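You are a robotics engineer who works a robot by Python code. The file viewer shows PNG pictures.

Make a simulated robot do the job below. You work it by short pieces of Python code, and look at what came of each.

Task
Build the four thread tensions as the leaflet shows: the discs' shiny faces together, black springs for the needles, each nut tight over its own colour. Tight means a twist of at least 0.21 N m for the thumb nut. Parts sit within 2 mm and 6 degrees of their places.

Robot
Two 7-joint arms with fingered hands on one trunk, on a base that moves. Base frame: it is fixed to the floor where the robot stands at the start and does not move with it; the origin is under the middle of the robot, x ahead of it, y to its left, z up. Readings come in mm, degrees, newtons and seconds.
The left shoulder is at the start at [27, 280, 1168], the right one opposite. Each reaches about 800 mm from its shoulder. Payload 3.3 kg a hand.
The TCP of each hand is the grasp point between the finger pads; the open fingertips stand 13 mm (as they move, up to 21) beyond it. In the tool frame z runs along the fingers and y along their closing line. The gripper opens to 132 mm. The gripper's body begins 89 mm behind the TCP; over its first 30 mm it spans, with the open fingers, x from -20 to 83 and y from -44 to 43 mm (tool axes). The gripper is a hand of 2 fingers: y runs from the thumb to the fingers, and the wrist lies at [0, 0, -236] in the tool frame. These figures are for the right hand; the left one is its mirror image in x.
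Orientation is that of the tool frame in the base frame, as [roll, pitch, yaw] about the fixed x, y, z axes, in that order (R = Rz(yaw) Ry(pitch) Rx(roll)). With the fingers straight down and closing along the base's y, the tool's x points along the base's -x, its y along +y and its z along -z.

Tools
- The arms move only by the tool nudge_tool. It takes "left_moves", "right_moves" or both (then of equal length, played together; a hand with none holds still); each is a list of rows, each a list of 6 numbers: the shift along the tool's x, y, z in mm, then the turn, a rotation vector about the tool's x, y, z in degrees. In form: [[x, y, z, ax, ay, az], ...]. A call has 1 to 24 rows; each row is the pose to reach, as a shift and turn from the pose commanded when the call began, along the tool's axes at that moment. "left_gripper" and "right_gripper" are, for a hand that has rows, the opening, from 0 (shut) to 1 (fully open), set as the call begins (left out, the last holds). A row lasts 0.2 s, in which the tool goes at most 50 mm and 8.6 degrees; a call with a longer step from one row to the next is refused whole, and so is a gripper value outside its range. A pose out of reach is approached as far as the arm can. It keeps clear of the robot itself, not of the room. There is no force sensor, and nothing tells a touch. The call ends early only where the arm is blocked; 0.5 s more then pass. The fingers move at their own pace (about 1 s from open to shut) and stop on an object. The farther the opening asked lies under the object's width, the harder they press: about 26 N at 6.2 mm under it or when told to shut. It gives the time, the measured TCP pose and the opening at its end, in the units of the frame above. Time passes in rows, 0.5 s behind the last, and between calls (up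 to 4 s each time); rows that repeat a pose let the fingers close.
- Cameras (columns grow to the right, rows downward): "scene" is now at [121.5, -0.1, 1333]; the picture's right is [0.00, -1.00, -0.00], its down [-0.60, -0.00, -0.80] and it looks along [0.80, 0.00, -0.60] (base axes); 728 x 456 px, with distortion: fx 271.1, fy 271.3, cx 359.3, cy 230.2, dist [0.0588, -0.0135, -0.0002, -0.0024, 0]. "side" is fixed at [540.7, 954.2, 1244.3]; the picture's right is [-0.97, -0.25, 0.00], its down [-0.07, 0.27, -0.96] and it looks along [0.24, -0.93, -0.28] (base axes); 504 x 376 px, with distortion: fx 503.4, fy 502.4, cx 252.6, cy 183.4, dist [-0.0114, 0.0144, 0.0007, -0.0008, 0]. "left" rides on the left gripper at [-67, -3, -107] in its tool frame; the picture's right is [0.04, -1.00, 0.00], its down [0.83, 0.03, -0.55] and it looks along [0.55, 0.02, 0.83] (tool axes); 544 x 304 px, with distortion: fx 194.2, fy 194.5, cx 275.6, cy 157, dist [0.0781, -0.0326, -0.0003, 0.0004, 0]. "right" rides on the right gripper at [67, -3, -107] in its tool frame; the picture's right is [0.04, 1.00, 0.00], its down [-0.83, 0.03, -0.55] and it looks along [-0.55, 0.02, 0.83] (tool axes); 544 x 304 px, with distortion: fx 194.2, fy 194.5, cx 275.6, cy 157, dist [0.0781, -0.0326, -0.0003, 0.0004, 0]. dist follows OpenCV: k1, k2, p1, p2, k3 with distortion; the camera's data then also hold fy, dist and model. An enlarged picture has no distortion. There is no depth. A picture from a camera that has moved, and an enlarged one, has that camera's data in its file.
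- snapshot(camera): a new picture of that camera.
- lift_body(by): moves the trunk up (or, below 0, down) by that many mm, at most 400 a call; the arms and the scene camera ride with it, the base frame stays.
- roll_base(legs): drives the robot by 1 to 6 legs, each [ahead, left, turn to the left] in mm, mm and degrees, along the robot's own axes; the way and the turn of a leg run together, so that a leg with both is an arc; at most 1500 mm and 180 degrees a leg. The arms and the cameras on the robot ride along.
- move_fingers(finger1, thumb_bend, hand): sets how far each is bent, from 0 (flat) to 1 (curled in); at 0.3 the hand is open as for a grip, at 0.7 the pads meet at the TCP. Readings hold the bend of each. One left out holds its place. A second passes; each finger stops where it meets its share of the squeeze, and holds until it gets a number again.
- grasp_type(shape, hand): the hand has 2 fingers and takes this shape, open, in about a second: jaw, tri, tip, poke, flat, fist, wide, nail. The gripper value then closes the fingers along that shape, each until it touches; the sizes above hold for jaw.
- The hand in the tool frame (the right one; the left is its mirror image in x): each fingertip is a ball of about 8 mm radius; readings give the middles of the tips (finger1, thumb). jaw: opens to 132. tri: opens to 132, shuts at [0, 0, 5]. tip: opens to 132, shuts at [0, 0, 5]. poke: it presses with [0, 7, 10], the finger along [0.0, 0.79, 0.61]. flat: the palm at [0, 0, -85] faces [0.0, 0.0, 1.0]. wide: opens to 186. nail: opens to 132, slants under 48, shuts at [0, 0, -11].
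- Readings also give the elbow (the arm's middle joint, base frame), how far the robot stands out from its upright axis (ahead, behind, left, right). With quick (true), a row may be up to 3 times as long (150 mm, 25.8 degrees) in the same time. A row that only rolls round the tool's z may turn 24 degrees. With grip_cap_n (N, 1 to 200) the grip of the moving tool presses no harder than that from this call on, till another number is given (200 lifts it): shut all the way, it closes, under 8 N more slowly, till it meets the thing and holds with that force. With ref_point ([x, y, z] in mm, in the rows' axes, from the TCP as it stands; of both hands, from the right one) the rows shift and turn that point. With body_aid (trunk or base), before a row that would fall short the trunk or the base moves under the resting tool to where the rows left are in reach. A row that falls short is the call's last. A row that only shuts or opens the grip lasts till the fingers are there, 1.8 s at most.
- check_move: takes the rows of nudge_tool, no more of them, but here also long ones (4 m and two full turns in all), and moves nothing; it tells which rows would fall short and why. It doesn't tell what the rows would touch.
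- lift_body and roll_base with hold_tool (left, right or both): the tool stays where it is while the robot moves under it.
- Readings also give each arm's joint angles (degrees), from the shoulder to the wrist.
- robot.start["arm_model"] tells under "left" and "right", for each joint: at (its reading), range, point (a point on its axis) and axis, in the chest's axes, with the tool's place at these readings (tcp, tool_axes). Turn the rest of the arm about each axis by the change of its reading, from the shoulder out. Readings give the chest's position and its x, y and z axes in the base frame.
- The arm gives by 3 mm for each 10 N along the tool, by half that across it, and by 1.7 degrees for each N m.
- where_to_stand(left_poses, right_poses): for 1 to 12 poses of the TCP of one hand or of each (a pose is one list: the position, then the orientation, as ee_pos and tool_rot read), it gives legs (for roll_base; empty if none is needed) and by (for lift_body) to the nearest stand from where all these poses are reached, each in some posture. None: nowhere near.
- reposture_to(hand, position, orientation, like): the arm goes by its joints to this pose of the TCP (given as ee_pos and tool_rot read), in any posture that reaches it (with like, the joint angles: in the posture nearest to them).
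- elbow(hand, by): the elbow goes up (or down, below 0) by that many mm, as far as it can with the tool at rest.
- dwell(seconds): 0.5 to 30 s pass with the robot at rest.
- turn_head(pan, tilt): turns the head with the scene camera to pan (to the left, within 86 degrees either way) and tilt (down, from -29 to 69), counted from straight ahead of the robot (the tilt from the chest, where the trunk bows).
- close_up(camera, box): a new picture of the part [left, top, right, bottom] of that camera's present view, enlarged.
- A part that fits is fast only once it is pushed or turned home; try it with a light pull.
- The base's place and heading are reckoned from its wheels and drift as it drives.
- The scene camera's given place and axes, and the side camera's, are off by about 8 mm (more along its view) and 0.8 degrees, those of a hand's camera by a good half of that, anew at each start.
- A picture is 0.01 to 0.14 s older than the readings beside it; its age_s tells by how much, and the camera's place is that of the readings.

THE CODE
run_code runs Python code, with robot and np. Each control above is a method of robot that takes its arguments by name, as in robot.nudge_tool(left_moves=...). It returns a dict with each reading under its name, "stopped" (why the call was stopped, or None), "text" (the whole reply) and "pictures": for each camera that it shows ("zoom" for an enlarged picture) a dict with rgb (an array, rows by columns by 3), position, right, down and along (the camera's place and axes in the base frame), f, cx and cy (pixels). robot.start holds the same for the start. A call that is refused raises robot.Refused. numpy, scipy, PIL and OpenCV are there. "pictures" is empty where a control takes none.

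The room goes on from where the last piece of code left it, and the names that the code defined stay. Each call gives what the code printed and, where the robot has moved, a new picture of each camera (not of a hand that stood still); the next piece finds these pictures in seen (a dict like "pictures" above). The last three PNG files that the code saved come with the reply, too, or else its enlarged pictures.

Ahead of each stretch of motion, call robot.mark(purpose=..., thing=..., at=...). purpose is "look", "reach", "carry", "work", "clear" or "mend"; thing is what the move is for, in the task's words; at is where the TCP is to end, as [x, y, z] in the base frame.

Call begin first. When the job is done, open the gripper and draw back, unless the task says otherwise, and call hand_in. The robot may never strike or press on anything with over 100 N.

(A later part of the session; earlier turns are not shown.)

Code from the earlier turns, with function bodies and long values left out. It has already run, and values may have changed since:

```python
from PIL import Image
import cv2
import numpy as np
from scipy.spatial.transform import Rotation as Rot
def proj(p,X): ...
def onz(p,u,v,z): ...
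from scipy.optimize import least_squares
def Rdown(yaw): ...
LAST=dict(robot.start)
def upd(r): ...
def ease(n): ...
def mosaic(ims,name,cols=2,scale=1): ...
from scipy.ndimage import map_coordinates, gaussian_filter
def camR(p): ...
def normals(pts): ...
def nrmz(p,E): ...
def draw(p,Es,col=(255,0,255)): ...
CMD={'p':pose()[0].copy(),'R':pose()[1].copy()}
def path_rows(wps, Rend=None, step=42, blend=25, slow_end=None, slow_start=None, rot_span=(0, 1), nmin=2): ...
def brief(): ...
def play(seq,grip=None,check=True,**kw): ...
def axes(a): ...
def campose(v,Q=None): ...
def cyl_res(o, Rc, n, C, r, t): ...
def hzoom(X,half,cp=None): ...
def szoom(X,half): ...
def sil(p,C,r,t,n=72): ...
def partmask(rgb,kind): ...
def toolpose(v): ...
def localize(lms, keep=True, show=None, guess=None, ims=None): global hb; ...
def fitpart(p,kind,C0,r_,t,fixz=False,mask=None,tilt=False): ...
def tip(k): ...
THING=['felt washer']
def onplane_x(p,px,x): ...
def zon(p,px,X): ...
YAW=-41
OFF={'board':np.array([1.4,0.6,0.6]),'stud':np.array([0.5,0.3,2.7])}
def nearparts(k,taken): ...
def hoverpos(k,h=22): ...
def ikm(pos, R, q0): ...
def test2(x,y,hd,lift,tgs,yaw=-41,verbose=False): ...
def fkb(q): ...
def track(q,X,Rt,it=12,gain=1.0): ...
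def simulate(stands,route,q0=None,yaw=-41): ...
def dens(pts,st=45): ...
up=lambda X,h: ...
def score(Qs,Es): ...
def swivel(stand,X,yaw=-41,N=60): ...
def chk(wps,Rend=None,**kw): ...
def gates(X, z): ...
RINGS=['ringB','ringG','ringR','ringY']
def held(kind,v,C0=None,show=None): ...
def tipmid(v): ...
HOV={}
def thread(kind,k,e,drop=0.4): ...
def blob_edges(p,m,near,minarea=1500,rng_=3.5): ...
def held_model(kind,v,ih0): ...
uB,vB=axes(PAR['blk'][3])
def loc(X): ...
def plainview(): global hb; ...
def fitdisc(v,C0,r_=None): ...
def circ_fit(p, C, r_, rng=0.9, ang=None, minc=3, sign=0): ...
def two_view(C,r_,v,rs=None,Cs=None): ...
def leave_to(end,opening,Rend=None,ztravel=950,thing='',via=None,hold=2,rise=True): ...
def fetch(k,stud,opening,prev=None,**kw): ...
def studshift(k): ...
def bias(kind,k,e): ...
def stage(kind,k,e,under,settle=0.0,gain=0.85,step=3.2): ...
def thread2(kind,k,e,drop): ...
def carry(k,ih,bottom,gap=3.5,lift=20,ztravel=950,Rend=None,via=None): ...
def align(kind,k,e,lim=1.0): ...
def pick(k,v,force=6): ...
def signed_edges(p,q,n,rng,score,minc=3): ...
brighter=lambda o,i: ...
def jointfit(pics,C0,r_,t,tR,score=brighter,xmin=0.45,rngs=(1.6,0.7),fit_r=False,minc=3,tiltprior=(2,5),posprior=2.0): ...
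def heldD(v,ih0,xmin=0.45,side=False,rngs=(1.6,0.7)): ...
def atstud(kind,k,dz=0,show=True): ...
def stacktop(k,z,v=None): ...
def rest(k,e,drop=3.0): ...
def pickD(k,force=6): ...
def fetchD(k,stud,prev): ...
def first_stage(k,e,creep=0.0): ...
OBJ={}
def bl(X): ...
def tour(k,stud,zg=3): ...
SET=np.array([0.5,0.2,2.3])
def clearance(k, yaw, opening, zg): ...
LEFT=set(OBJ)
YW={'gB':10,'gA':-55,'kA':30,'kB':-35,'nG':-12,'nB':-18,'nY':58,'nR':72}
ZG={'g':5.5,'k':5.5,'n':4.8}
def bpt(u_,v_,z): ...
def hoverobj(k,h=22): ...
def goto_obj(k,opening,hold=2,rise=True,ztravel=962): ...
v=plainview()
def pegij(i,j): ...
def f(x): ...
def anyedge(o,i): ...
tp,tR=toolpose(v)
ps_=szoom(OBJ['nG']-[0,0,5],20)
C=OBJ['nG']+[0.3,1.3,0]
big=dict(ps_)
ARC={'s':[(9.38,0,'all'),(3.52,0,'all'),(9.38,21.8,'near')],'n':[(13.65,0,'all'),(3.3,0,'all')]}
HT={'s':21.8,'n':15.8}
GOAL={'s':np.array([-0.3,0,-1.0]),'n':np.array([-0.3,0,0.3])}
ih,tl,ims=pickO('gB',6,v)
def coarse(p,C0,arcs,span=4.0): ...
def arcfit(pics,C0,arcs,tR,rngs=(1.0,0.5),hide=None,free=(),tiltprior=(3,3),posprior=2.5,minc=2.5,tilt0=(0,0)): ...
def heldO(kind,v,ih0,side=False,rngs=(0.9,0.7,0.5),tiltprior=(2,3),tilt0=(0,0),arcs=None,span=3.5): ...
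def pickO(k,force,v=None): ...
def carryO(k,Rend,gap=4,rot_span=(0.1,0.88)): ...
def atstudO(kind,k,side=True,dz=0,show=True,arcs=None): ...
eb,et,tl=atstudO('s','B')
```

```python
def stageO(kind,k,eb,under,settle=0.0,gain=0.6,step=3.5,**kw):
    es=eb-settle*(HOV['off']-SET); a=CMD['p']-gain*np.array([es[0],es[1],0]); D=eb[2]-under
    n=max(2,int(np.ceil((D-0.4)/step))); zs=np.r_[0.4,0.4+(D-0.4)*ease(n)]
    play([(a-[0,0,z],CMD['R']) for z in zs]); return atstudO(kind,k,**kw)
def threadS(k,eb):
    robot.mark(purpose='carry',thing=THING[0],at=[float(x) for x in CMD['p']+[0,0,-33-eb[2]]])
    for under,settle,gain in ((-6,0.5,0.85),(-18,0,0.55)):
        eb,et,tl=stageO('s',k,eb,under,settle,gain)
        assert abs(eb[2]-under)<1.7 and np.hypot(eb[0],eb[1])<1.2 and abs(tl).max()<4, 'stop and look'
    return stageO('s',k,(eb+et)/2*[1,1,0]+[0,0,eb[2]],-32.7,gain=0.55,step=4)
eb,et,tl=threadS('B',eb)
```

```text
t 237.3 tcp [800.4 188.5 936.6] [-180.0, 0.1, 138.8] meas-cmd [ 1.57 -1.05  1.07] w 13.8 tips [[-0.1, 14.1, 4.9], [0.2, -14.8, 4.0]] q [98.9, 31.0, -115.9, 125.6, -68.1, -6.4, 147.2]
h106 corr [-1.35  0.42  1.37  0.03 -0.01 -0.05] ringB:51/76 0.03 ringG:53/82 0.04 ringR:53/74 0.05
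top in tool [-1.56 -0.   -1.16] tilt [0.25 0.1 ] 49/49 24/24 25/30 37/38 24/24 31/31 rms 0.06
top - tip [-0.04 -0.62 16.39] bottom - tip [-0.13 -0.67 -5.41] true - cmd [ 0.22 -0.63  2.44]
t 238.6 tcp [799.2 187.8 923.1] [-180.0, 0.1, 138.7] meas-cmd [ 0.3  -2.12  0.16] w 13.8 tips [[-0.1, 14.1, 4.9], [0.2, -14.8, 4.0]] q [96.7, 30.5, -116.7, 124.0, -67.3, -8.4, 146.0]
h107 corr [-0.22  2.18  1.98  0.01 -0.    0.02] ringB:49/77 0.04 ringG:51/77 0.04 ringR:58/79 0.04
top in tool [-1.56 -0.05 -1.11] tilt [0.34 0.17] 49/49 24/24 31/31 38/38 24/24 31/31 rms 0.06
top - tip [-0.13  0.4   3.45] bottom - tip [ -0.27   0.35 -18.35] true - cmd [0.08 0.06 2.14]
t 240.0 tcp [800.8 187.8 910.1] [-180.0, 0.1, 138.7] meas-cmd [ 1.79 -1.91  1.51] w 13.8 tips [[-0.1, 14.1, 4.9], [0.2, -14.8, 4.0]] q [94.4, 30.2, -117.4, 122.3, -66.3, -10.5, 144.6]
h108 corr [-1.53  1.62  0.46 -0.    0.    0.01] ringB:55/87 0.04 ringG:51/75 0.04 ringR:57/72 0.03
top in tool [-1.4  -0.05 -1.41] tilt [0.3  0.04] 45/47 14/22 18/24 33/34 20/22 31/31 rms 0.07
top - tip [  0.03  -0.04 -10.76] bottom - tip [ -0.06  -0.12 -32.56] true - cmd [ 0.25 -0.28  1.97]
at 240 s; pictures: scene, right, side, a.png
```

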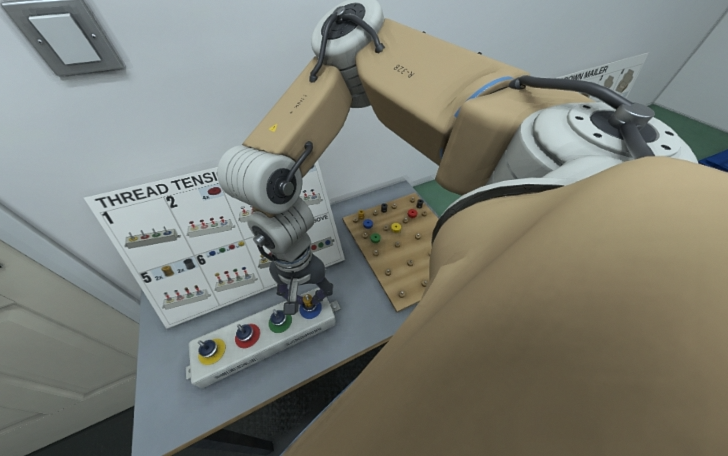

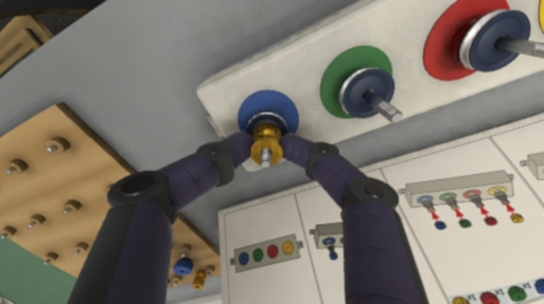

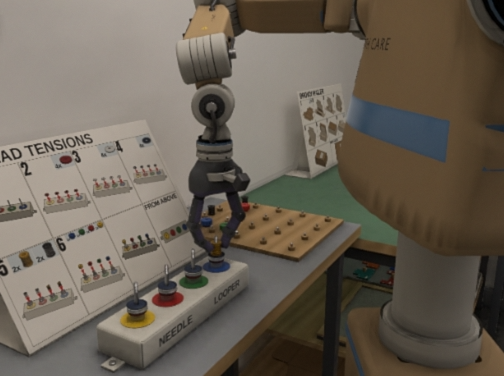

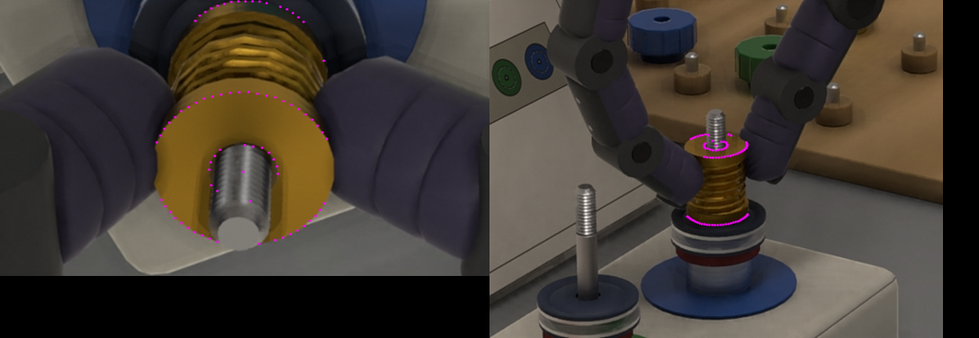

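```python
SET=np.array([0.25,-0.2,2.1]); GOAL['s']=np.array([0.1,0,-1.0])
def fetchS(k,stud,prev):
    goto_obj(k,30,ztravel=952); done=szoom(tip(prev)-[0,0,22],30)
    ih,tl,ims=pickO(k,6); mosaic([done]+ims,'b.png',scale=0.7)
    assert abs(ih[0])<2 and abs(tl).max()<4 and 10<LAST['right_width']<19,'look at the pinch'
    carryO(stud,Rdown(YAW)); return atstudO('s',stud)
eb,et,tl=fetchS('gA','G','B')
```

```text
t 244.5 tcp [955.1 -97.  876.7] [-180.0, -0.1, 125.0] meas-cmd [ 1.66 -2.44  2.8 ] w 30.9 tips [[-0.7, 23.5, 4.8], [0.3, -24.1, 4.3]] q [91.6, 58.8, -125.2, 69.9, -57.5, 11.8, 83.5]
top in tool [ 0.27  0.09 22.71] tilt [-0.04 -0.11] 65/65 24/24 30/31 rms 0.04
t 245.7 tcp [955.9 -95.  850.7] [-179.9, -0.1, 125.0] meas-cmd [ 2.48 -0.57  0.51] w 30.9 tips [[-0.7, 23.5, 4.8], [0.3, -24.1, 4.3]] q [86.9, 56.9, -124.7, 66.8, -53.8, 12.2, 83.7]
top in tool [-0.8 -0.7 -0.6] tilt [ 0.12 -0.13] 65/65 24/24 29/31 rms 0.05
t 246.2 tcp [954.9 -96.  852.3] [-180.0, -0.1, 125.0] meas-cmd [ 1.52 -0.66  2.43] w 30.9 tips [[-0.7, 23.5, 4.8], [0.3, -24.1, 4.3]] q [86.8, 57.1, -124.7, 66.9, -53.7, 12.1, 83.6]
top in tool [-0.63 -0.   -1.56] tilt [ 0.16 -0.13] 65/65 24/24 29/31 rms 0.05
t 247.6 tcp [954.8 -96.  852.2] [-180.0, -0.1, 125.0] meas-cmd [ 1.42 -0.66  2.33] w 15.0 tips [[0.0, 13.9, 4.6], [-0.4, -16.3, 4.0]] q [86.8, 57.1, -124.7, 66.9, -53.7, 12.1, 83.6]
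top in tool [-1.33 -0.91 -2.03] tilt [-0.85 -0.42] 54/55 24/24 27/30 rms 0.06
t 251.8 tcp [818.6 252.3 945.6] [179.8, 0.2, 138.8] meas-cmd [ 1.5  -0.88  1.19] w 14.5 tips [[0.0, 13.9, 4.6], [-0.4, -16.3, 4.0]] q [99.5, 19.1, -113.3, 114.0, -68.1, -0.6, 148.4]
h113 corr [-2.05  1.09  0.49  0.    0.01  0.  ] ringB:42/75 0.04 ringG:51/75 0.04 ringR:50/79 0.04 ringY:46/74 0.08
top in tool [-1.93 -0.45 -1.51] tilt [0.74 0.61] 52/52 24/24 21/26 41/41 24/24 31/31 rms 0.05
top - tip [-0.61  0.03 24.87] bottom - tip [-0.97 -0.03  3.07] true - cmd [-0.55  0.21  1.69]
at 252 s; pictures: scene, right, side, b.png, a.png
```

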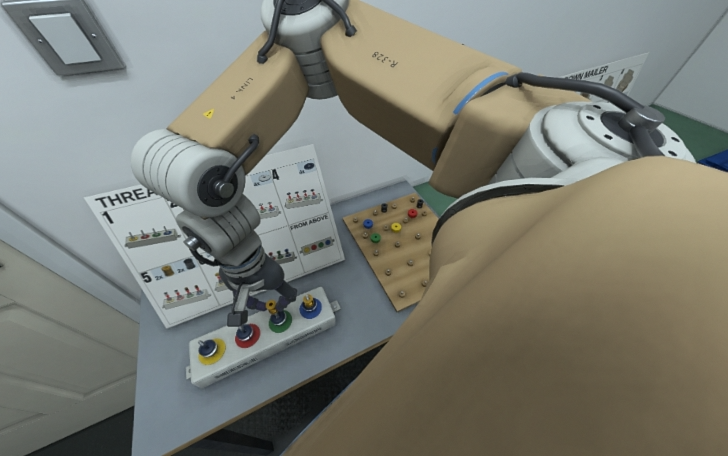

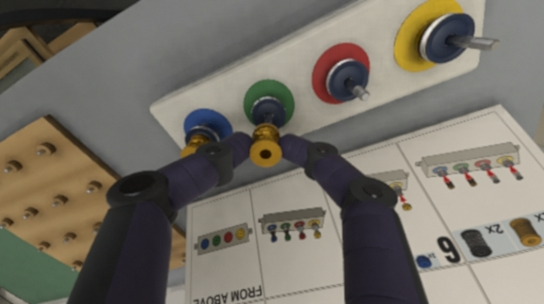

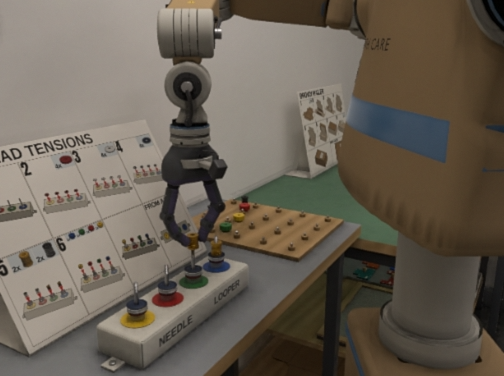

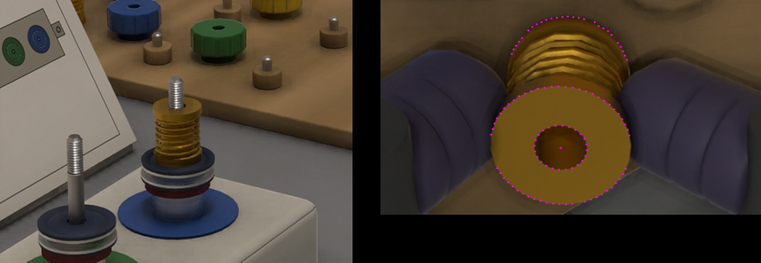

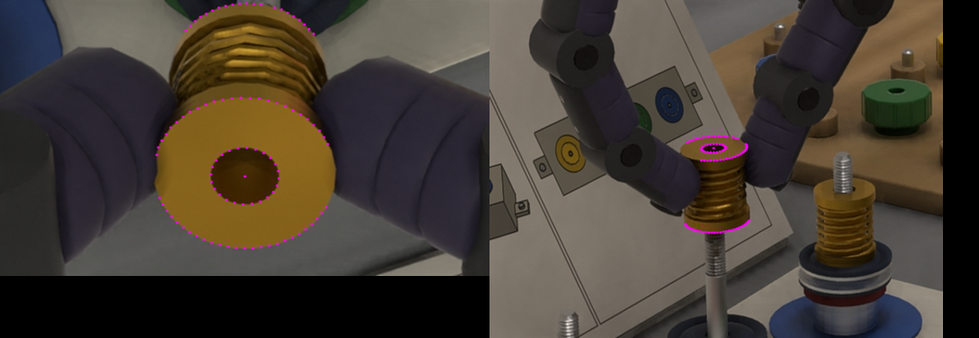

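```python
eb,et,tl=threadS('G',eb)
```

```text
t 252.9 tcp [818.2 251.9 935.9] [179.9, 0.2, 138.8] meas-cmd [ 0.62 -1.49  0.57] w 14.5 tips [[0.0, 13.9, 4.6], [-0.4, -16.3, 4.0]] q [98.1, 19.0, -113.9, 112.8, -67.5, -1.8, 147.4]
h114 corr [-0.59  0.69  0.9   0.04 -0.01  0.02] ringB:47/76 0.03 ringG:52/75 0.04 ringR:55/88 0.04 ringY:52/78 0.07
top in tool [-2.09 -0.5  -1.23] tilt [0.81 0.77] 51/51 24/24 27/29 41/41 24/24 31/31 rms 0.06
top - tip [ 0.54 -0.91 15.3 ] bottom - tip [ 0.11 -0.95 -6.5 ] true - cmd [ 0.03 -0.79  1.47]
t 254.3 tcp [818.1 252.9 924.2] [179.9, 0.2, 138.8] meas-cmd [ 0.58 -1.01  0.37] w 14.5 tips [[0.0, 13.9, 4.6], [-0.4, -16.3, 4.0]] q [96.5, 18.4, -114.6, 111.6, -66.9, -3.2, 146.8]
h115 corr [-0.77  0.77  1.56  0.03 -0.01  0.01] ringB:52/87 0.03 ringG:50/75 0.03 ringR:54/84 0.04 ringY:54/82 0.08
top in tool [-2.   -0.5  -1.33] tilt [0.76 0.67] 52/52 24/24 31/31 41/41 24/24 31/31 rms 0.06
top - tip [0.19 0.21 4.35] bottom - tip [ -0.2    0.16 -17.44] true - cmd [-0.2  -0.24  1.93]
t 255.8 tcp [817.7 253.  909.5] [179.8, 0.2, 138.8] meas-cmd [ 0.18 -0.81  0.92] w 14.7 tips [[0.0, 13.9, 4.6], [0.0, -15.2, 4.2]] q [94.2, 18.2, -115.6, 109.9, -65.8, -5.1, 145.2]
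h116 corr [-0.3   0.78  1.18 -0.03  0.01  0.03] ringB:50/84 0.03 ringG:49/77 0.05 ringR:53/83 0.04 ringY:52/81 0.06
top in tool [-1.92 -0.25 -1.63] tilt [1.55 0.09] 47/48 17/23 20/25 35/39 16/18 31/31 rms 0.07
top - tip [  0.37   0.56 -10.42] bottom - tip [ -0.04   0.14 -32.22] true - cmd [-0.12 -0.03  2.1 ]
at 256 s; pictures: scene, right, side, a.png
```

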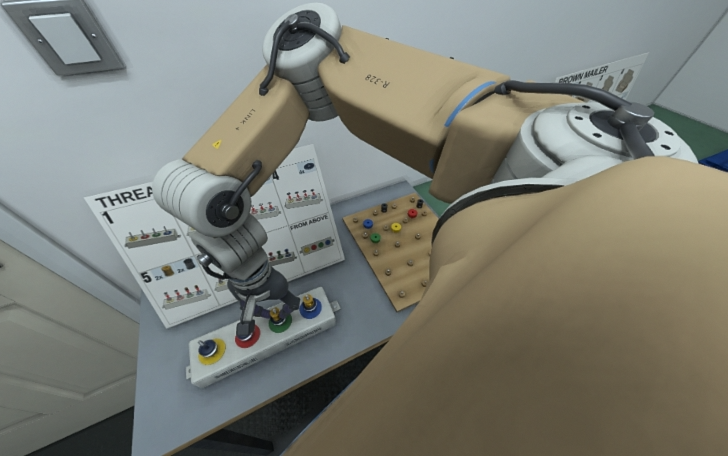

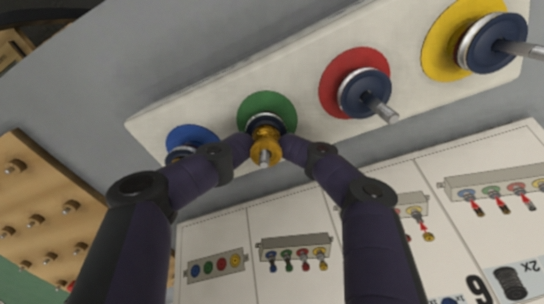

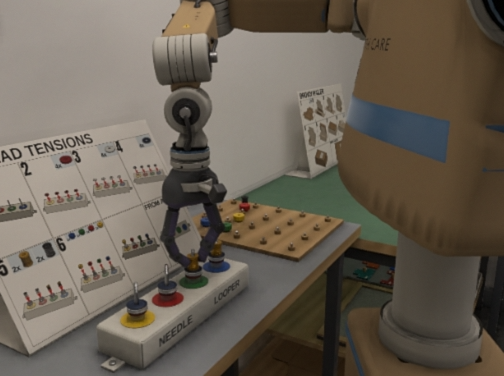

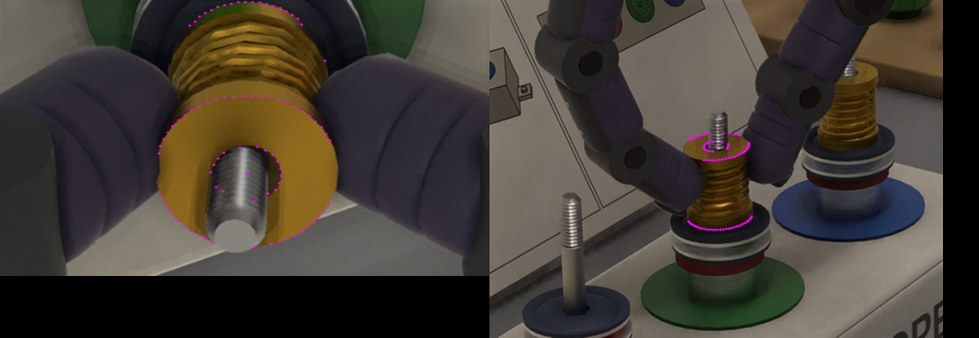

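```python
SET=np.array([0.0,-0.3,2.1]); GOAL['s']=np.array([0.4,0,-1.0]); THING[0]='black spring'; OFF['board']=np.array([0.3,0.5,0.5])
print([(yw,round(clearance('kA',yw,30,5.5))) for yw in range(-70,51,10)],[(yw,round(clearance('kB',yw,30,5.5))) for yw in range(-70,51,10)])
YW['kA']=35
eb,et,tl=fetchS('kA','Y','G')
```

```text
[(-70, 12), (-60, 8), (-50, 5), (-40, 2), (-30, 0), (-20, -2), (-10, -3), (0, -2), (10, 1), (20, 3), (30, 7), (40, 10), (50, 14)] [(-70, 1), (-60, 4), (-50, 7), (-40, 11), (-30, 12), (-20, 8), (-10, 4), (0, 2), (10, 0), (20, 0), (30, 2), (40, 4), (50, 2)]
t 261.4 tcp [ 928.6 -164.7  873.6] [-180.0, 0.2, -145.1] meas-cmd [ 0.36 -0.17  0.2 ] w 30.9 tips [[0.6, 23.3, 5.2], [0.3, -24.4, 4.2]] q [87.4, 67.1, -120.8, 65.5, -58.1, 12.2, -18.5]
top in tool [ 0.48 -0.17 21.25] tilt [ 0.04 -0.04] 64/65 24/24 22/28 rms 0.02
t 262.7 tcp [ 928.3 -166.3  850.3] [179.9, 0.2, -145.1] meas-cmd [ 0.04 -1.64 -0.85] w 30.9 tips [[0.6, 23.3, 5.2], [0.3, -24.4, 4.2]] q [82.7, 65.0, -120.6, 62.5, -54.1, 13.5, -18.0]
top in tool [ 0.29 -0.57 -0.49] tilt [ 0.03 -0.02] 65/65 24/24 22/28 rms 0.02
t 264.2 tcp [ 928.4 -166.4  850.4] [179.9, 0.2, -145.1] meas-cmd [ 0.14 -1.74 -0.75] w 14.4 tips [[-0.2, 14.4, 5.6], [-0.2, -15.8, 5.7]] q [82.7, 65.1, -120.6, 62.5, -54.1, 13.4, -18.0]
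top in tool [ 0.52 -1.02 -1.37] tilt [-1.71  0.2 ] 48/55 24/24 21/28 rms 0.06
t 269.2 tcp [855.3 375.9 945.1] [179.7, 0.1, 139.0] meas-cmd [ 0.25 -2.37  0.04] w 13.5 tips [[-0.3, 15.1, 5.7], [-0.4, -14.9, 4.4]] q [96.2, -4.3, -111.7, 76.4, -69.5, 10.3, 136.9]
h120 corr [ 0.15  1.84  0.96 -0.08  0.05 -0.08] ringB:35/65 0.05 ringG:48/86 0.04 ringR:51/83 0.04 ringY:51/83 0.05
top in tool [-0.2  -0.32 -0.63] tilt [-0.43  0.04] 41/44 24/24 25/30 47/47 24/24 28/29 rms 0.05
top - tip [ 0.98 -0.9  23.95] bottom - tip [ 1.08 -0.76  2.15] true - cmd [ 0.4  -0.53  1.  ]
at 269 s; pictures: scene, right, side, b.png, a.png
```

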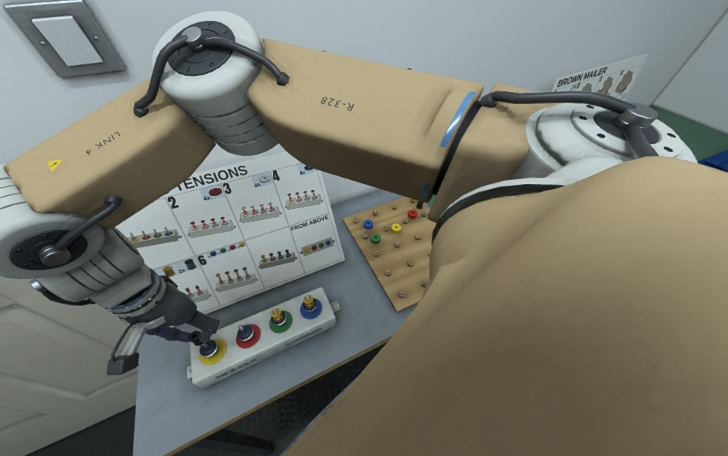

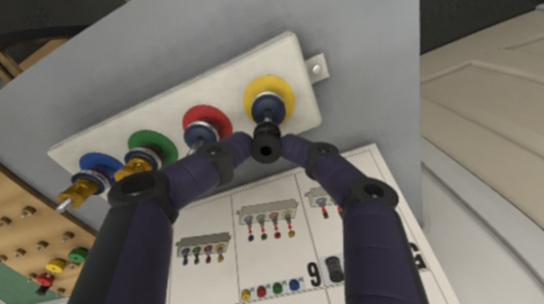

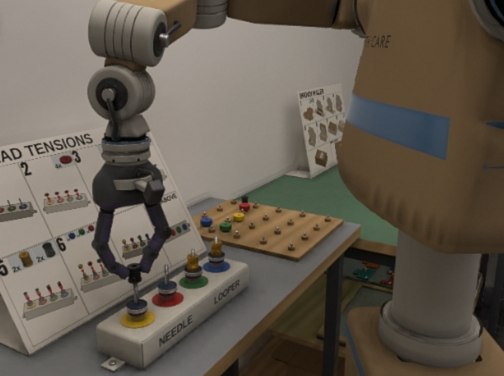

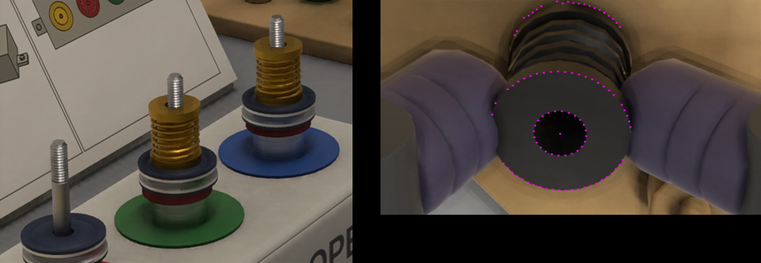

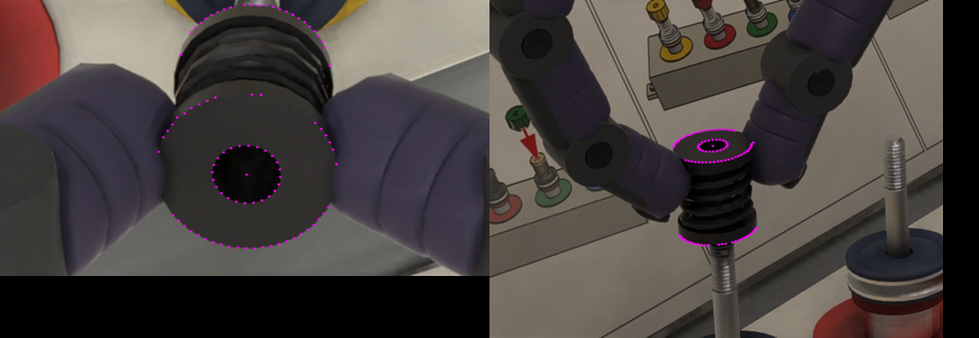

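```python
eb,et,tl=threadS('Y',eb)
```

```text
t 270.3 tcp [855.7 377.  938.2] [179.8, 0.1, 139.0] meas-cmd [ 1.39 -1.83  1.29] w 14.3 tips [[-0.5, 13.6, 4.0], [-0.4, -14.9, 4.4]] q [95.1, -4.7, -112.2, 75.7, -69.0, 9.7, 136.7]
h121 corr [-1.53  1.3   0.62 -0.01  0.03 -0.1 ] ringB:39/71 0.04 ringG:46/81 0.06 ringR:48/76 0.04 ringY:49/81 0.04
top in tool [-0.01  0.45 -1.06] tilt [2.93 0.19] 46/47 24/24 23/27 38/38 24/24 25/29 rms 0.05
top - tip [ 0.07  0.37 17.14] bottom - tip [-0.72 -0.43 -4.63] true - cmd [-0.14 -0.53  1.91]
t 271.7 tcp [856.3 379.2 923.9] [179.7, 0.1, 139.0] meas-cmd [1.6  0.14 0.36] w 14.6 tips [[-0.5, 13.6, 4.0], [-0.4, -14.9, 4.4]] q [93.4, -5.2, -113.2, 74.0, -67.9, 8.8, 135.8]
h122 corr [-1.25 -0.57  1.51 -0.08  0.05 -0.12] ringB:42/63 0.04 ringG:45/74 0.04 ringR:54/78 0.04 ringY:50/82 0.04
top in tool [-0.12  0.1  -0.99] tilt [2.24 0.45] 47/48 23/24 28/30 38/38 24/24 31/31 rms 0.05
top - tip [0.8  0.36 3.66] bottom - tip [  0.11  -0.17 -18.12] true - cmd [ 0.35 -0.43  1.88]
t 273.0 tcp [856.1 377.4 909.5] [179.7, 0.1, 139.0] meas-cmd [ 1.65 -1.61  0.54] w 14.6 tips [[-0.5, 13.6, 4.0], [-0.4, -14.9, 4.4]] q [91.5, -5.5, -114.1, 72.9, -66.9, 7.6, 135.1]
h123 corr [-1.63  0.47  2.16 -0.11  0.05 -0.09] ringB:46/72 0.05 ringG:49/80 0.04 ringR:52/79 0.04 ringY:50/82 0.07
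top in tool [-1.62 -0.06  1.19] tilt [ 1.56 -1.66] 33/35 14/19 24/29 3/6 12/15 24/26 rms 0.11
top - tip [  1.25  -1.51 -12.26] bottom - tip [  1.33  -2.37 -34.04] true - cmd [ 0.02 -1.14  2.7 ]
at 273 s; pictures: scene, right, side, a.png
```

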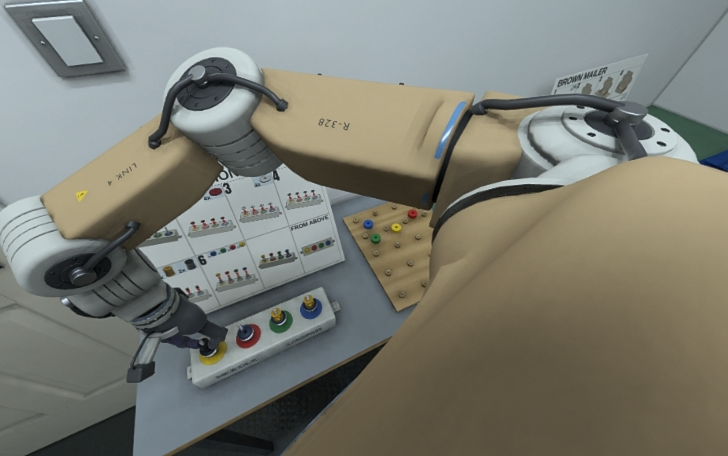

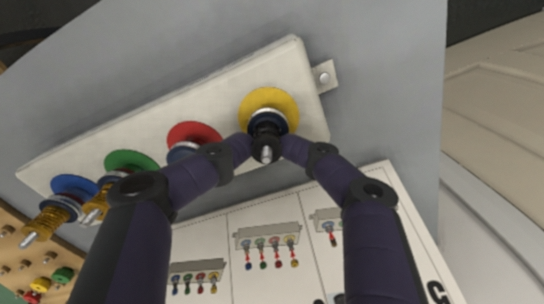

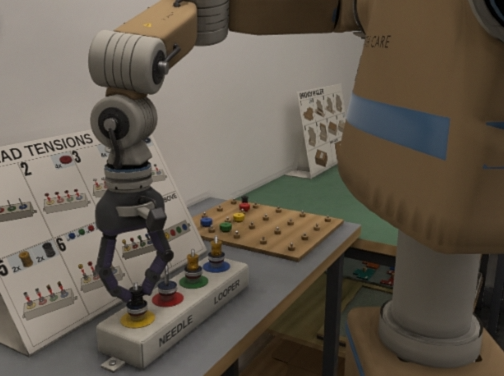

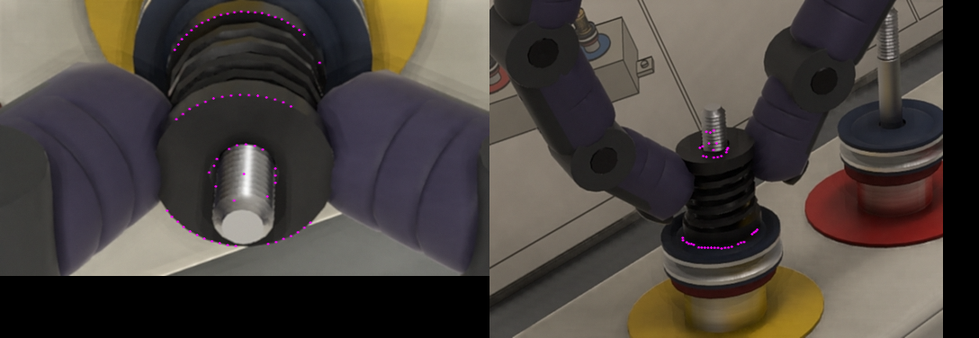

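```python
eb,et,tl=fetchS('kB','R','Y')
```

```text
t 278.9 tcp [ 867.7 -260.9  873.7] [179.7, 0.2, 144.8] meas-cmd [ 0.27 -2.62  0.3 ] w 31.2 tips [[-0.1, 22.8, 5.0], [0.4, -24.9, 4.8]] q [84.9, 78.9, -120.3, 60.5, -57.1, 15.9, 36.1]
top in tool [-0.46 -0.07 21.02] tilt [-0.05 -0.11] 65/65 24/24 28/31 rms 0.04
t 280.1 tcp [ 869.5 -261.4  851.5] [179.5, 0.0, 144.7] meas-cmd [ 1.6  -2.73  0.12] w 31.2 tips [[-0.1, 22.8, 5.0], [0.4, -24.9, 4.8]] q [79.0, 76.2, -120.7, 57.6, -51.4, 18.7, 38.2]
top in tool [-0.18 -0.23 -0.14] tilt [-0.1 -0. ] 65/65 24/24 26/31 rms 0.03
t 281.4 tcp [ 869.4 -261.5  851.6] [179.5, 0.1, 144.7] meas-cmd [ 1.5  -2.83  0.22] w 14.1 tips [[0.0, 15.4, 5.1], [0.2, -15.6, 5.4]] q [79.1, 76.3, -120.6, 57.7, -51.5, 18.6, 38.2]
top in tool [-0.04  0.06 -1.17] tilt [ 0.23 -0.05] 51/57 24/24 24/29 rms 0.03
t 286.5 tcp [838.  314.5 947.2] [179.8, 0.3, 138.7] meas-cmd [ 1.59 -0.91  1.93] w 15.0 tips [[0.0, 15.4, 5.1], [-0.6, -15.2, 3.6]] q [97.8, 8.1, -111.1, 97.3, -69.3, 4.4, 144.2]
h127 corr [-1.65  1.21  0.22 -0.05  0.04  0.02] ringB:49/85 0.06 ringG:45/80 0.04 ringR:54/88 0.04 ringY:55/87 0.05
top in tool [-0.69  0.44 -0.98] tilt [ 1.21 -0.  ] 46/47 24/24 22/27 44/44 24/24 30/30 rms 0.05
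top - tip [ 0.79  0.57 25.66] bottom - tip [0.49 0.23 3.87] true - cmd [-0.06  0.3   2.15]
at 287 s; pictures: scene, right, side, b.png, a.png
```

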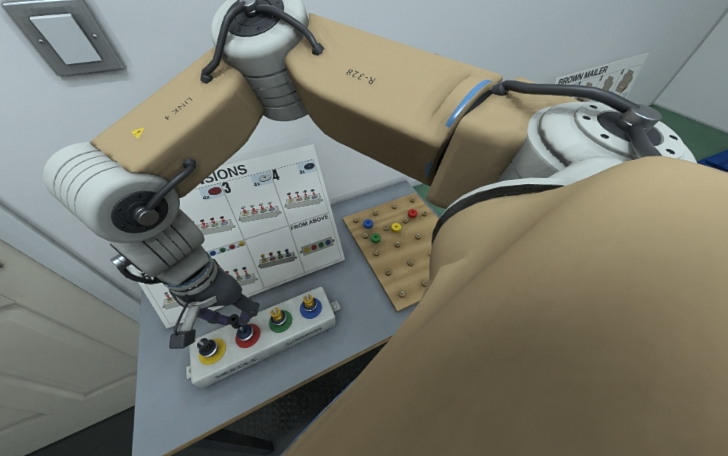

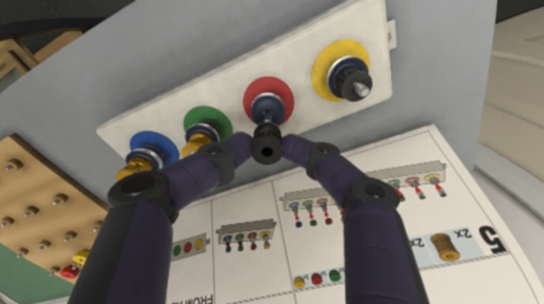

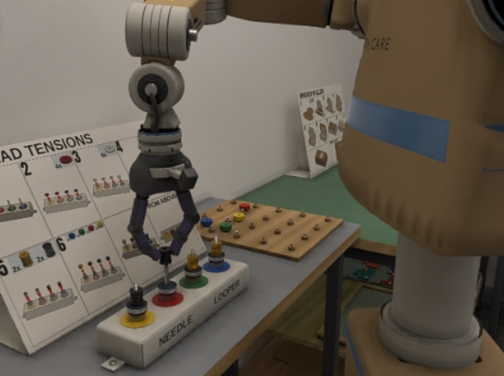

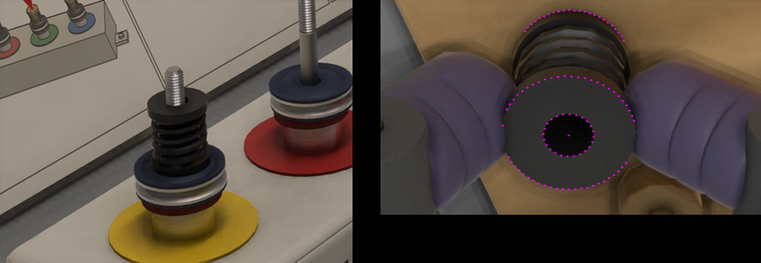

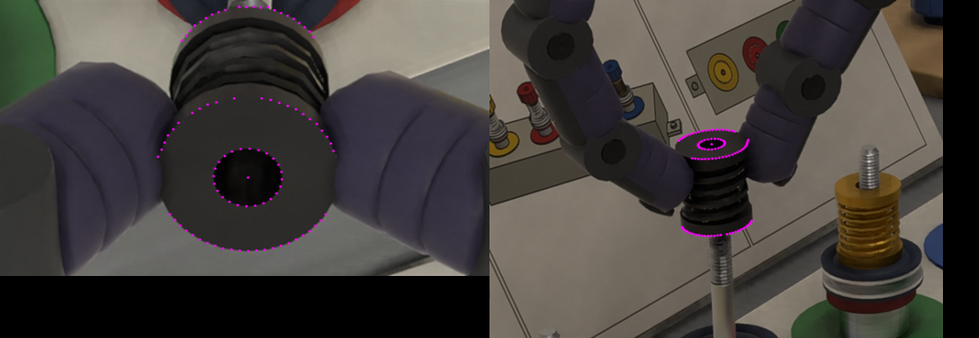

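```python
eb,et,tl=threadS('R',eb)
```

```text
t 287.6 tcp [837.8 313.3 935.8] [179.9, 0.3, 138.8] meas-cmd [ 1.83 -2.17  0.4 ] w 15.0 tips [[0.0, 15.4, 5.1], [-0.6, -15.2, 3.6]] q [96.4, 7.9, -111.7, 96.5, -68.7, 3.3, 143.6]
h128 corr [-1.65  1.4   1.45 -0.02  0.03  0.  ] ringB:47/81 0.05 ringG:42/74 0.03 ringR:52/84 0.04 ringY:52/83 0.06
top in tool [-0.67  0.45 -0.94] tilt [1.26 0.02] 47/48 24/24 25/30 43/43 24/24 29/31 rms 0.05
top - tip [ 0.59 -0.42 15.45] bottom - tip [ 0.27 -0.77 -6.34] true - cmd [ 0.18 -0.78  1.85]
t 288.9 tcp [837.7 314.8 923.5] [179.9, 0.3, 138.7] meas-cmd [ 1.88 -1.1  -0.24] w 15.0 tips [[0.0, 15.4, 5.1], [-0.6, -15.2, 3.6]] q [94.8, 7.5, -112.5, 95.4, -67.9, 2.0, 143.1]
h129 corr [-2.19  0.34  1.76 -0.02  0.02  0.01] ringB:50/87 0.04 ringG:40/76 0.03 ringR:51/82 0.03 ringY:52/82 0.06
top in tool [-0.59  0.44 -1.08] tilt [1.21 0.01] 49/50 23/24 26/30 44/44 24/24 31/31 rms 0.05
top - tip [-0.13  0.07  3.61] bottom - tip [ -0.43  -0.27 -18.19] true - cmd [-0.31 -0.76  1.52]
t 290.2 tcp [836.4 314.9 910.9] [179.9, 0.3, 138.7] meas-cmd [ 0.43 -1.05  1.67] w 15.1 tips [[0.0, 15.4, 5.1], [-0.6, -15.2, 3.6]] q [92.9, 7.0, -113.4, 93.9, -66.9, 0.6, 142.1]
h130 corr [-1.1   0.87  0.44 -0.05  0.02  0.04] ringB:49/83 0.03 ringG:52/85 0.04 ringR:50/79 0.06 ringY:52/78 0.06
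top in tool [-0.71  0.35 -0.93] tilt [ 1.05 -0.04] 43/47 6/15 27/28 38/41 11/16 12/20 rms 0.08
top - tip [ -0.3    0.56 -10.47] bottom - tip [ -0.56   0.25 -32.26] true - cmd [-0.68 -0.18  2.11]
at 290 s; pictures: scene, right, side, a.png
```

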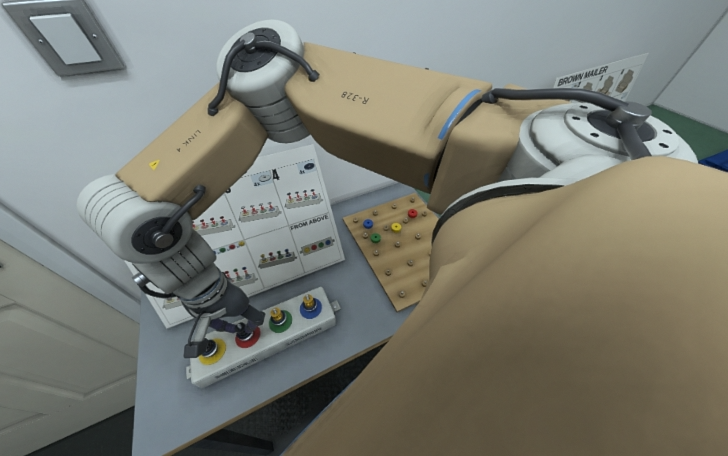

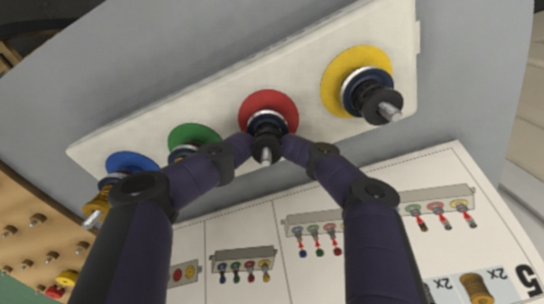

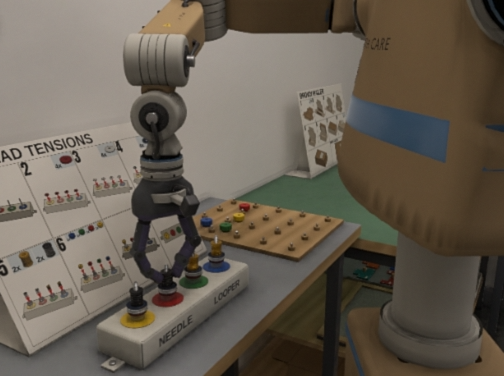

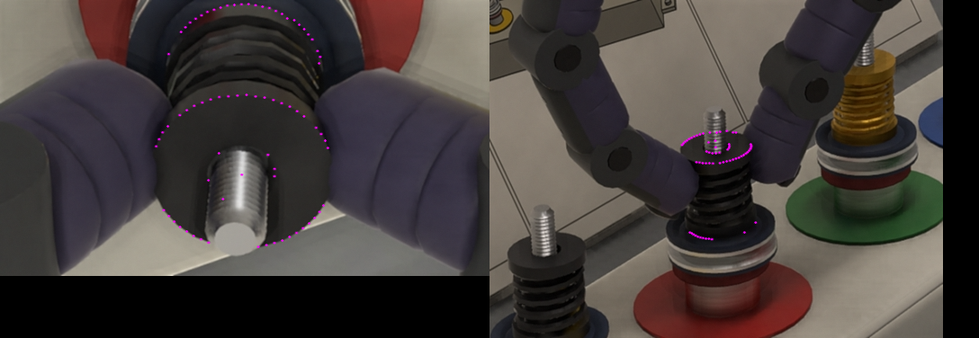

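```python
CMD['yaw']=-41.0
def yawpath(wps,yaw1,step=46,blend=25,slow_start=(9,2),slow_end=(7,2),rot_span=(0.1,0.92),rate=8.3):
    # as path_rows, with the turn about the upright counted through (no short way round)
    Pn=[CMD['p'].copy()]+[np.array(w,float) for w in wps]; pts=[Pn[0]]; bl_=blend if isinstance(blend,list) else [blend]*len(Pn)
    for i in range(1,len(Pn)-1):
        a,b,c=Pn[i-1],Pn[i],Pn[i+1]; la=np.linalg.norm(b-a); lc=np.linalg.norm(c-b)
        s=b+(a-b)/la*min(bl_[i-1],la*.5); e=b+(c-b)/lc*min(bl_[i-1],lc*.5)
        for t in np.linspace(0,1,12): pts.append((1-t)**2*s+2*t*(1-t)*b+t*t*e)
    pts.append(Pn[-1]); pts=np.array(pts); L=np.r_[0,np.cumsum(np.linalg.norm(np.diff(pts,axis=0),axis=1))]; T=L[-1]; ang=abs(yaw1-CMD['yaw'])
    ss=np.linspace(0,T,900); v=np.minimum(step,np.sqrt(slow_start[0]**2+22*np.clip(ss-slow_start[1],0,None))); v=np.minimum(v,np.sqrt(slow_end[0]**2+22*np.clip(T-slow_end[1]-ss,0,None)))
    sel=(ss>=rot_span[0]*T)&(ss<=rot_span[1]*T)
    while (np.diff(ss)/v[1:])[sel[1:]].sum()<ang/rate: v[sel]=np.minimum(v[sel],v[sel].max()*0.98)
    dt=np.diff(ss)/v[1:]; tt=np.r_[0,np.cumsum(dt)]; ta=np.r_[0,np.cumsum(dt*sel[1:])]; n=int(np.ceil(tt[-1])); tq=np.arange(1,n+1)/n*tt[-1]; sq=np.interp(tq,tt,ss)
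    return [(np.array([np.interp(s,L,pts[:,k]) for k in range(3)]),CMD['yaw']+(yaw1-CMD['yaw'])*a) for s,a in zip(sq,np.interp(tq,tt,ta)/ta[-1])]
def yplay(seq,grip=None,**kw):
    nparts=int(np.ceil(len(seq)/24)); m=int(np.ceil(len(seq)/nparts))
    for i in range(0,len(seq),m):
        part=seq[i:i+m]; rows=[[float(a) for a in CMD['R'].T@(X-CMD['p'])]+[0.,0.,float(CMD['yaw']-y)] for X,y in part]
        t=robot.check_move(right_moves=rows)['text']
        if 'every row is in reach' not in t: raise RuntimeError(t)
        a=dict(right_moves=rows,**kw)
        if grip is not None and i==0: a['right_gripper']=float(grip)
        r=upd(robot.nudge_tool(**a)); CMD['p']=part[-1][0].copy(); CMD['yaw']=part[-1][1]; CMD['R']=Rdown(CMD['yaw'])
        if r['stopped'] or 'short' in r['text']: print(r['text']); raise RuntimeError('stopped')
    brief(); return r
def goto_nut(k,yaw,opening=41,ztravel=955,hold=2):
    end=hoverobj(k); a=np.r_[CMD['p'][:2],ztravel]; w=[a]; bls=[14]
    if (a-tip('B'))@uB>30: w.append(np.r_[tip('B')[:2]-uB[:2]*10,ztravel]); bls.append(30)
    w.append(np.r_[(tip('B')-uB*85+vB*15)[:2],ztravel-6]); bls.append(40)
    e=bl(end); w+=[bpt(min(5,e[0]+55),min(135,e[1]-45),915),end+[0,0,20],end]; bls+=[50,30]
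    robot.mark(purpose='reach',thing=THING[0],at=[float(x) for x in end])
    return yplay([(CMD['p'].copy(),CMD['yaw'])]*hold+yawpath(w,yaw,blend=bls,rot_span=(0.05,0.95)),grip=None if opening is None else opening/132)
THING[0]='green thumb nut'; ZG['n']=4.8
goto_nut('nG',168)
v=plainview(); tp,tR=toolpose(v); C,tl,ims=heldO('n',v,CMD['R'].T@(OBJ['nG']-CMD['p']-OFF['board']),tiltprior=(.3,.3),span=4.5)
mosaic(ims+[szoom((tip('R')+tip('G'))/2-[0,0,22],60)],'a.png')
```

```text
t 298.8 tcp [861.4 -65.8 868.4] [179.9, -0.2, -12.1] meas-cmd [ 0.7  -1.74  0.2 ] w 41.5 tips [[-0.3, 29.1, 4.8], [-0.2, -28.8, 4.6]] q [92.3, 72.4, -123.8, 101.6, -58.3, -5.8, -126.3]
top in tool [-0.71 -0.18 21.8 ] tilt [-0.08  0.04] 81/90 24/24 rms 0.12
at 299 s; pictures: scene, right, side, a.png
```

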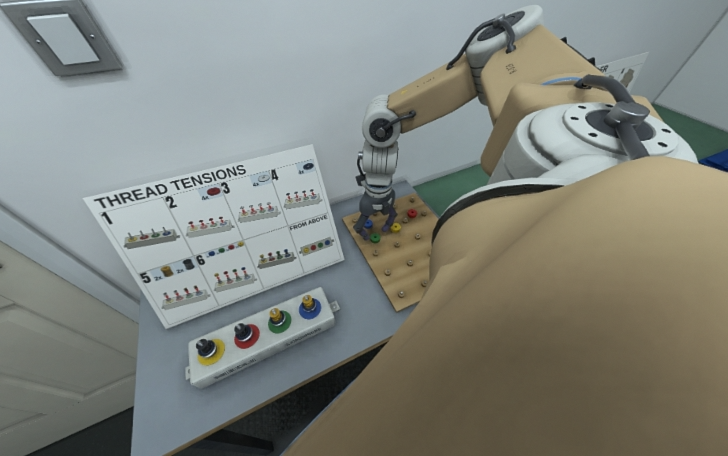

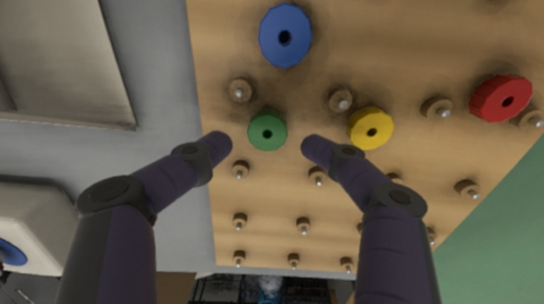

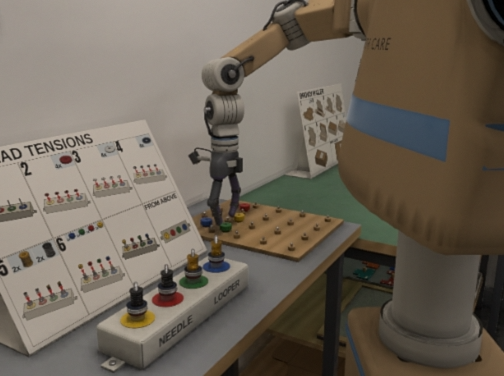

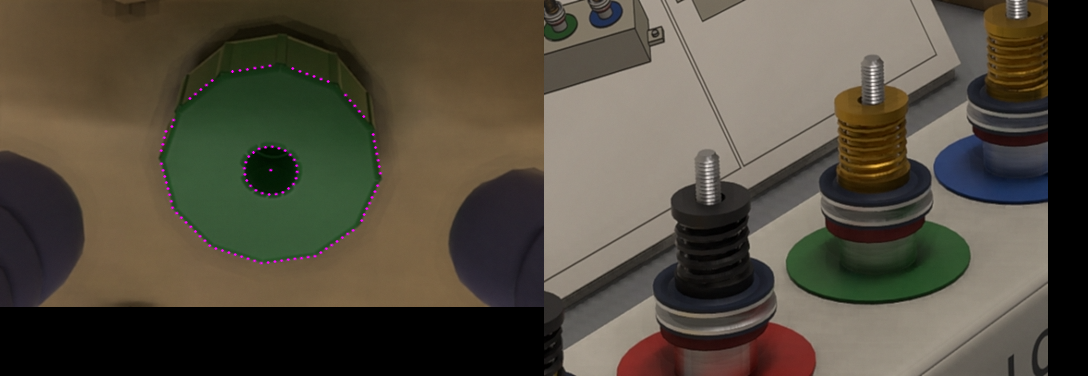

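```python
def nutphase(p,C,hide=()):
    # azimuth (base frame, mod 30) of a flat's normal, from the top face's outline
    an=np.radians(np.arange(0,360,2.)); c=np.stack([np.cos(an),np.sin(an),0*an],1); q=proj(p,C+13.65*c); n=normals(q)
    E,ok=signed_edges(p,q,n,0.8*p['f']/np.linalg.norm(C-p['position']),anyedge,2.5); d=nrmz(p,E)@camR(p).T; d/=np.linalg.norm(d,axis=1)[:,None]
    for X,rad in hide: ok&=np.linalg.norm(np.cross(X-p['position'],d),axis=1)>rad
    X=p['position']+d*((C[2]-p['position'][2])/d[:,2])[:,None]-C; X=X[ok]; th=np.arctan2(X[:,1],X[:,0]); rr=np.hypot(X[:,0],X[:,1])
    A=np.stack([np.ones_like(th),np.cos(th),np.sin(th),np.cos(2*th),np.sin(2*th),np.cos(12*th),np.sin(12*th)],1); w=np.ones(len(th))
    for _ in range(5): b=np.linalg.lstsq(A*w[:,None],rr*w,rcond=None)[0]; w=1/np.sqrt(1+((A@b-rr)/0.15)**2)
    return (np.degrees(np.arctan2(b[6],b[5]))/12+15)%30, np.hypot(b[5],b[6])
def flatyaw(v,C,yaw):
    ph,amp=nutphase(hzoom(C-[0,0,3],20,campose(v)),C); y=yaw+((ph-yaw+15)%30-15); print('flats at',round(ph,1),'amp %.2f'%amp,'-> yaw',round(y,1)); return y
y=flatyaw(v,C,168); print([(round(a),round(clearance('nG',a,41,4.8))) for a in (y-30,y,y+30)])
```

```text
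flats at 29.0 amp 0.20 -> yaw 179.0
[(149, 3), (179, 7), (209, 5)]
at 299 s; pictures: 1251_zoom.png
```

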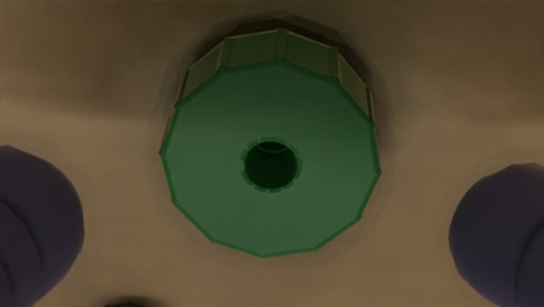

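```python
GOAL['n']=np.array([0.0,0,0.8]); ZG['n']=4.2
def pickN(k,force=8,v=None):
    G=GOAL['n']; v=v or plainview(); tp,tR=toolpose(v)
    C,tl,ims=heldO('n',v,CMD['R'].T@(OBJ[k]-CMD['p']-OFF['board']),tiltprior=(.3,.3),span=4.5); y=flatyaw(v,C,CMD['yaw'])
    y=max([y+a for a in (-30,0,30) if abs(y+a-CMD['yaw'])<22],key=lambda a:clearance(k,a,41,4.2)); print('yaw',y,'clearance',clearance(k,y,41,4.2))
    d=CMD['R']@(tR.T@(C-tp))-Rdown(y)@G
    if not(np.hypot(d[0],d[1])<4 and 17<-d[2]<27): mosaic(ims,'a.png'); raise RuntimeError('look')
    d[:2]*=0.75; a=CMD['p']+[d[0],d[1],0]; y0=CMD['yaw']
    robot.mark(purpose='reach',thing=THING[0],at=[float(x) for x in CMD['p']+d])
    yplay([(a+[0,0,d[2]*s],y0+(y-y0)*t) for s,t in ((0.15,0.37),(0.4,0.74),(0.7,1),(0.93,1),(1,1))])
    for _ in range(2):
        v=plainview(); tp,tR=toolpose(v); C,tl,ims=heldO('n',v,G,tiltprior=(.3,.3)); et=tR.T@(C-tp)-G
        if abs(et[0])<0.8 and abs(et[1])<1.6 and -0.8<et[2]<1.1: break
        yplay([(CMD['p']+0.8*CMD['R']@et,CMD['yaw'])]*2)
    yplay([(CMD['p'],CMD['yaw'])],grip=0,grip_cap_n=force); LEFT.discard(k)
    v=plainview(); tp,tR=toolpose(v); C,tl,ims=heldO('n',v,G,tiltprior=(1,1)); HOV['ih']=tR.T@(C-tp); HOV['ib']=tR.T@(HOV['bot']-tp); HOV['tl']=tl
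    return HOV['ih'],tl,ims
def carryN(k,yaw,gap=4):
    ib=HOV['ib']; end=tip(k)+[0,0,gap]-Rdown(yaw)@np.array([ib[0],0.5*ib[1],ib[2]])-SET; zt=end[2]+17
    a=CMD['p']+[0,0,36]; e=bl(a); w=[a,bpt(min(15,e[0]+60),min(130,e[1]-45),922),np.r_[(tip('B')-uB*85+vB*15)[:2],zt-6]]; bls=[18,50,40]
    if k!='B': w.append(np.r_[tip('B')[:2]-uB[:2]*20,zt]); bls.append(30)
    robot.mark(purpose='carry',thing=THING[0],at=[float(x) for x in end])
    return yplay(yawpath(w+[np.r_[end[:2],zt],end],yaw,blend=bls+[16],slow_start=(7,6),slow_end=(5,6),rot_span=(0.07,0.93)))
ih,tl,ims=pickN('nG',v=v); mosaic(ims,'b.png',cols=1)
assert abs(ih[0])<1.8 and abs(tl).max()<4 and 19<LAST['right_width']<29
carryN('G',264)
eb,et,tl=atstudO('n','G')
```

```text
top in tool [-0.72 -0.18 21.83] tilt [-0.08  0.03] 80/89 24/24 rms 0.12
flats at 29.0 amp 0.20 -> yaw 179.0
yaw 178.98204083845363 clearance 7.773457651128215
t 300.1 tcp [859.5 -65.7 847.9] [180.0, 0.1, -1.1] meas-cmd [-0.69 -1.88  0.73] w 41.5 tips [[-0.3, 29.1, 4.8], [-0.2, -28.8, 4.6]] q [88.7, 70.5, -125.1, 99.0, -53.5, -5.9, -138.1]
top in tool [0.52 1.   1.58] tilt [-0.03 -0.17] 79/89 24/24 rms 0.11
t 301.6 tcp [859.4 -65.7 848. ] [180.0, 0.1, -1.1] meas-cmd [-0.79 -1.88  0.83] w 24.1 tips [[0.0, 19.5, 5.3], [0.2, -18.9, 3.7]] q [88.7, 70.6, -125.1, 99.0, -53.5, -5.9, -138.0]
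top in tool [ 0.61 -0.01  0.48] tilt [-0.11 -0.32] 64/71 24/24 rms 0.12
t 306.0 tcp [819.  250.4 941.9] [179.7, -0.1, 83.7] meas-cmd [ 0.76 -1.11  0.98] w 24.0 tips [[0.0, 19.5, 5.3], [0.2, -18.9, 3.7]] q [99.5, 19.0, -115.1, 113.5, -66.3, -1.2, -157.2]
h134 corr [-0.53  1.13  0.29  0.07 -0.03  0.1 ] ringB:21/71 0.06 ringG:38/56 0.05 ringR:94/94 0.04
top in tool [0.48 0.03 0.84] tilt [0.23 1.1 ] 47/67 24/24 59/62 24/24 rms 0.11
top - tip [ 0.25  0.25 18.62] bottom - tip [0.22 0.56 2.82] true - cmd [0.23 0.02 1.28]
at 306 s; pictures: scene, right, side, b.png, a.png
```

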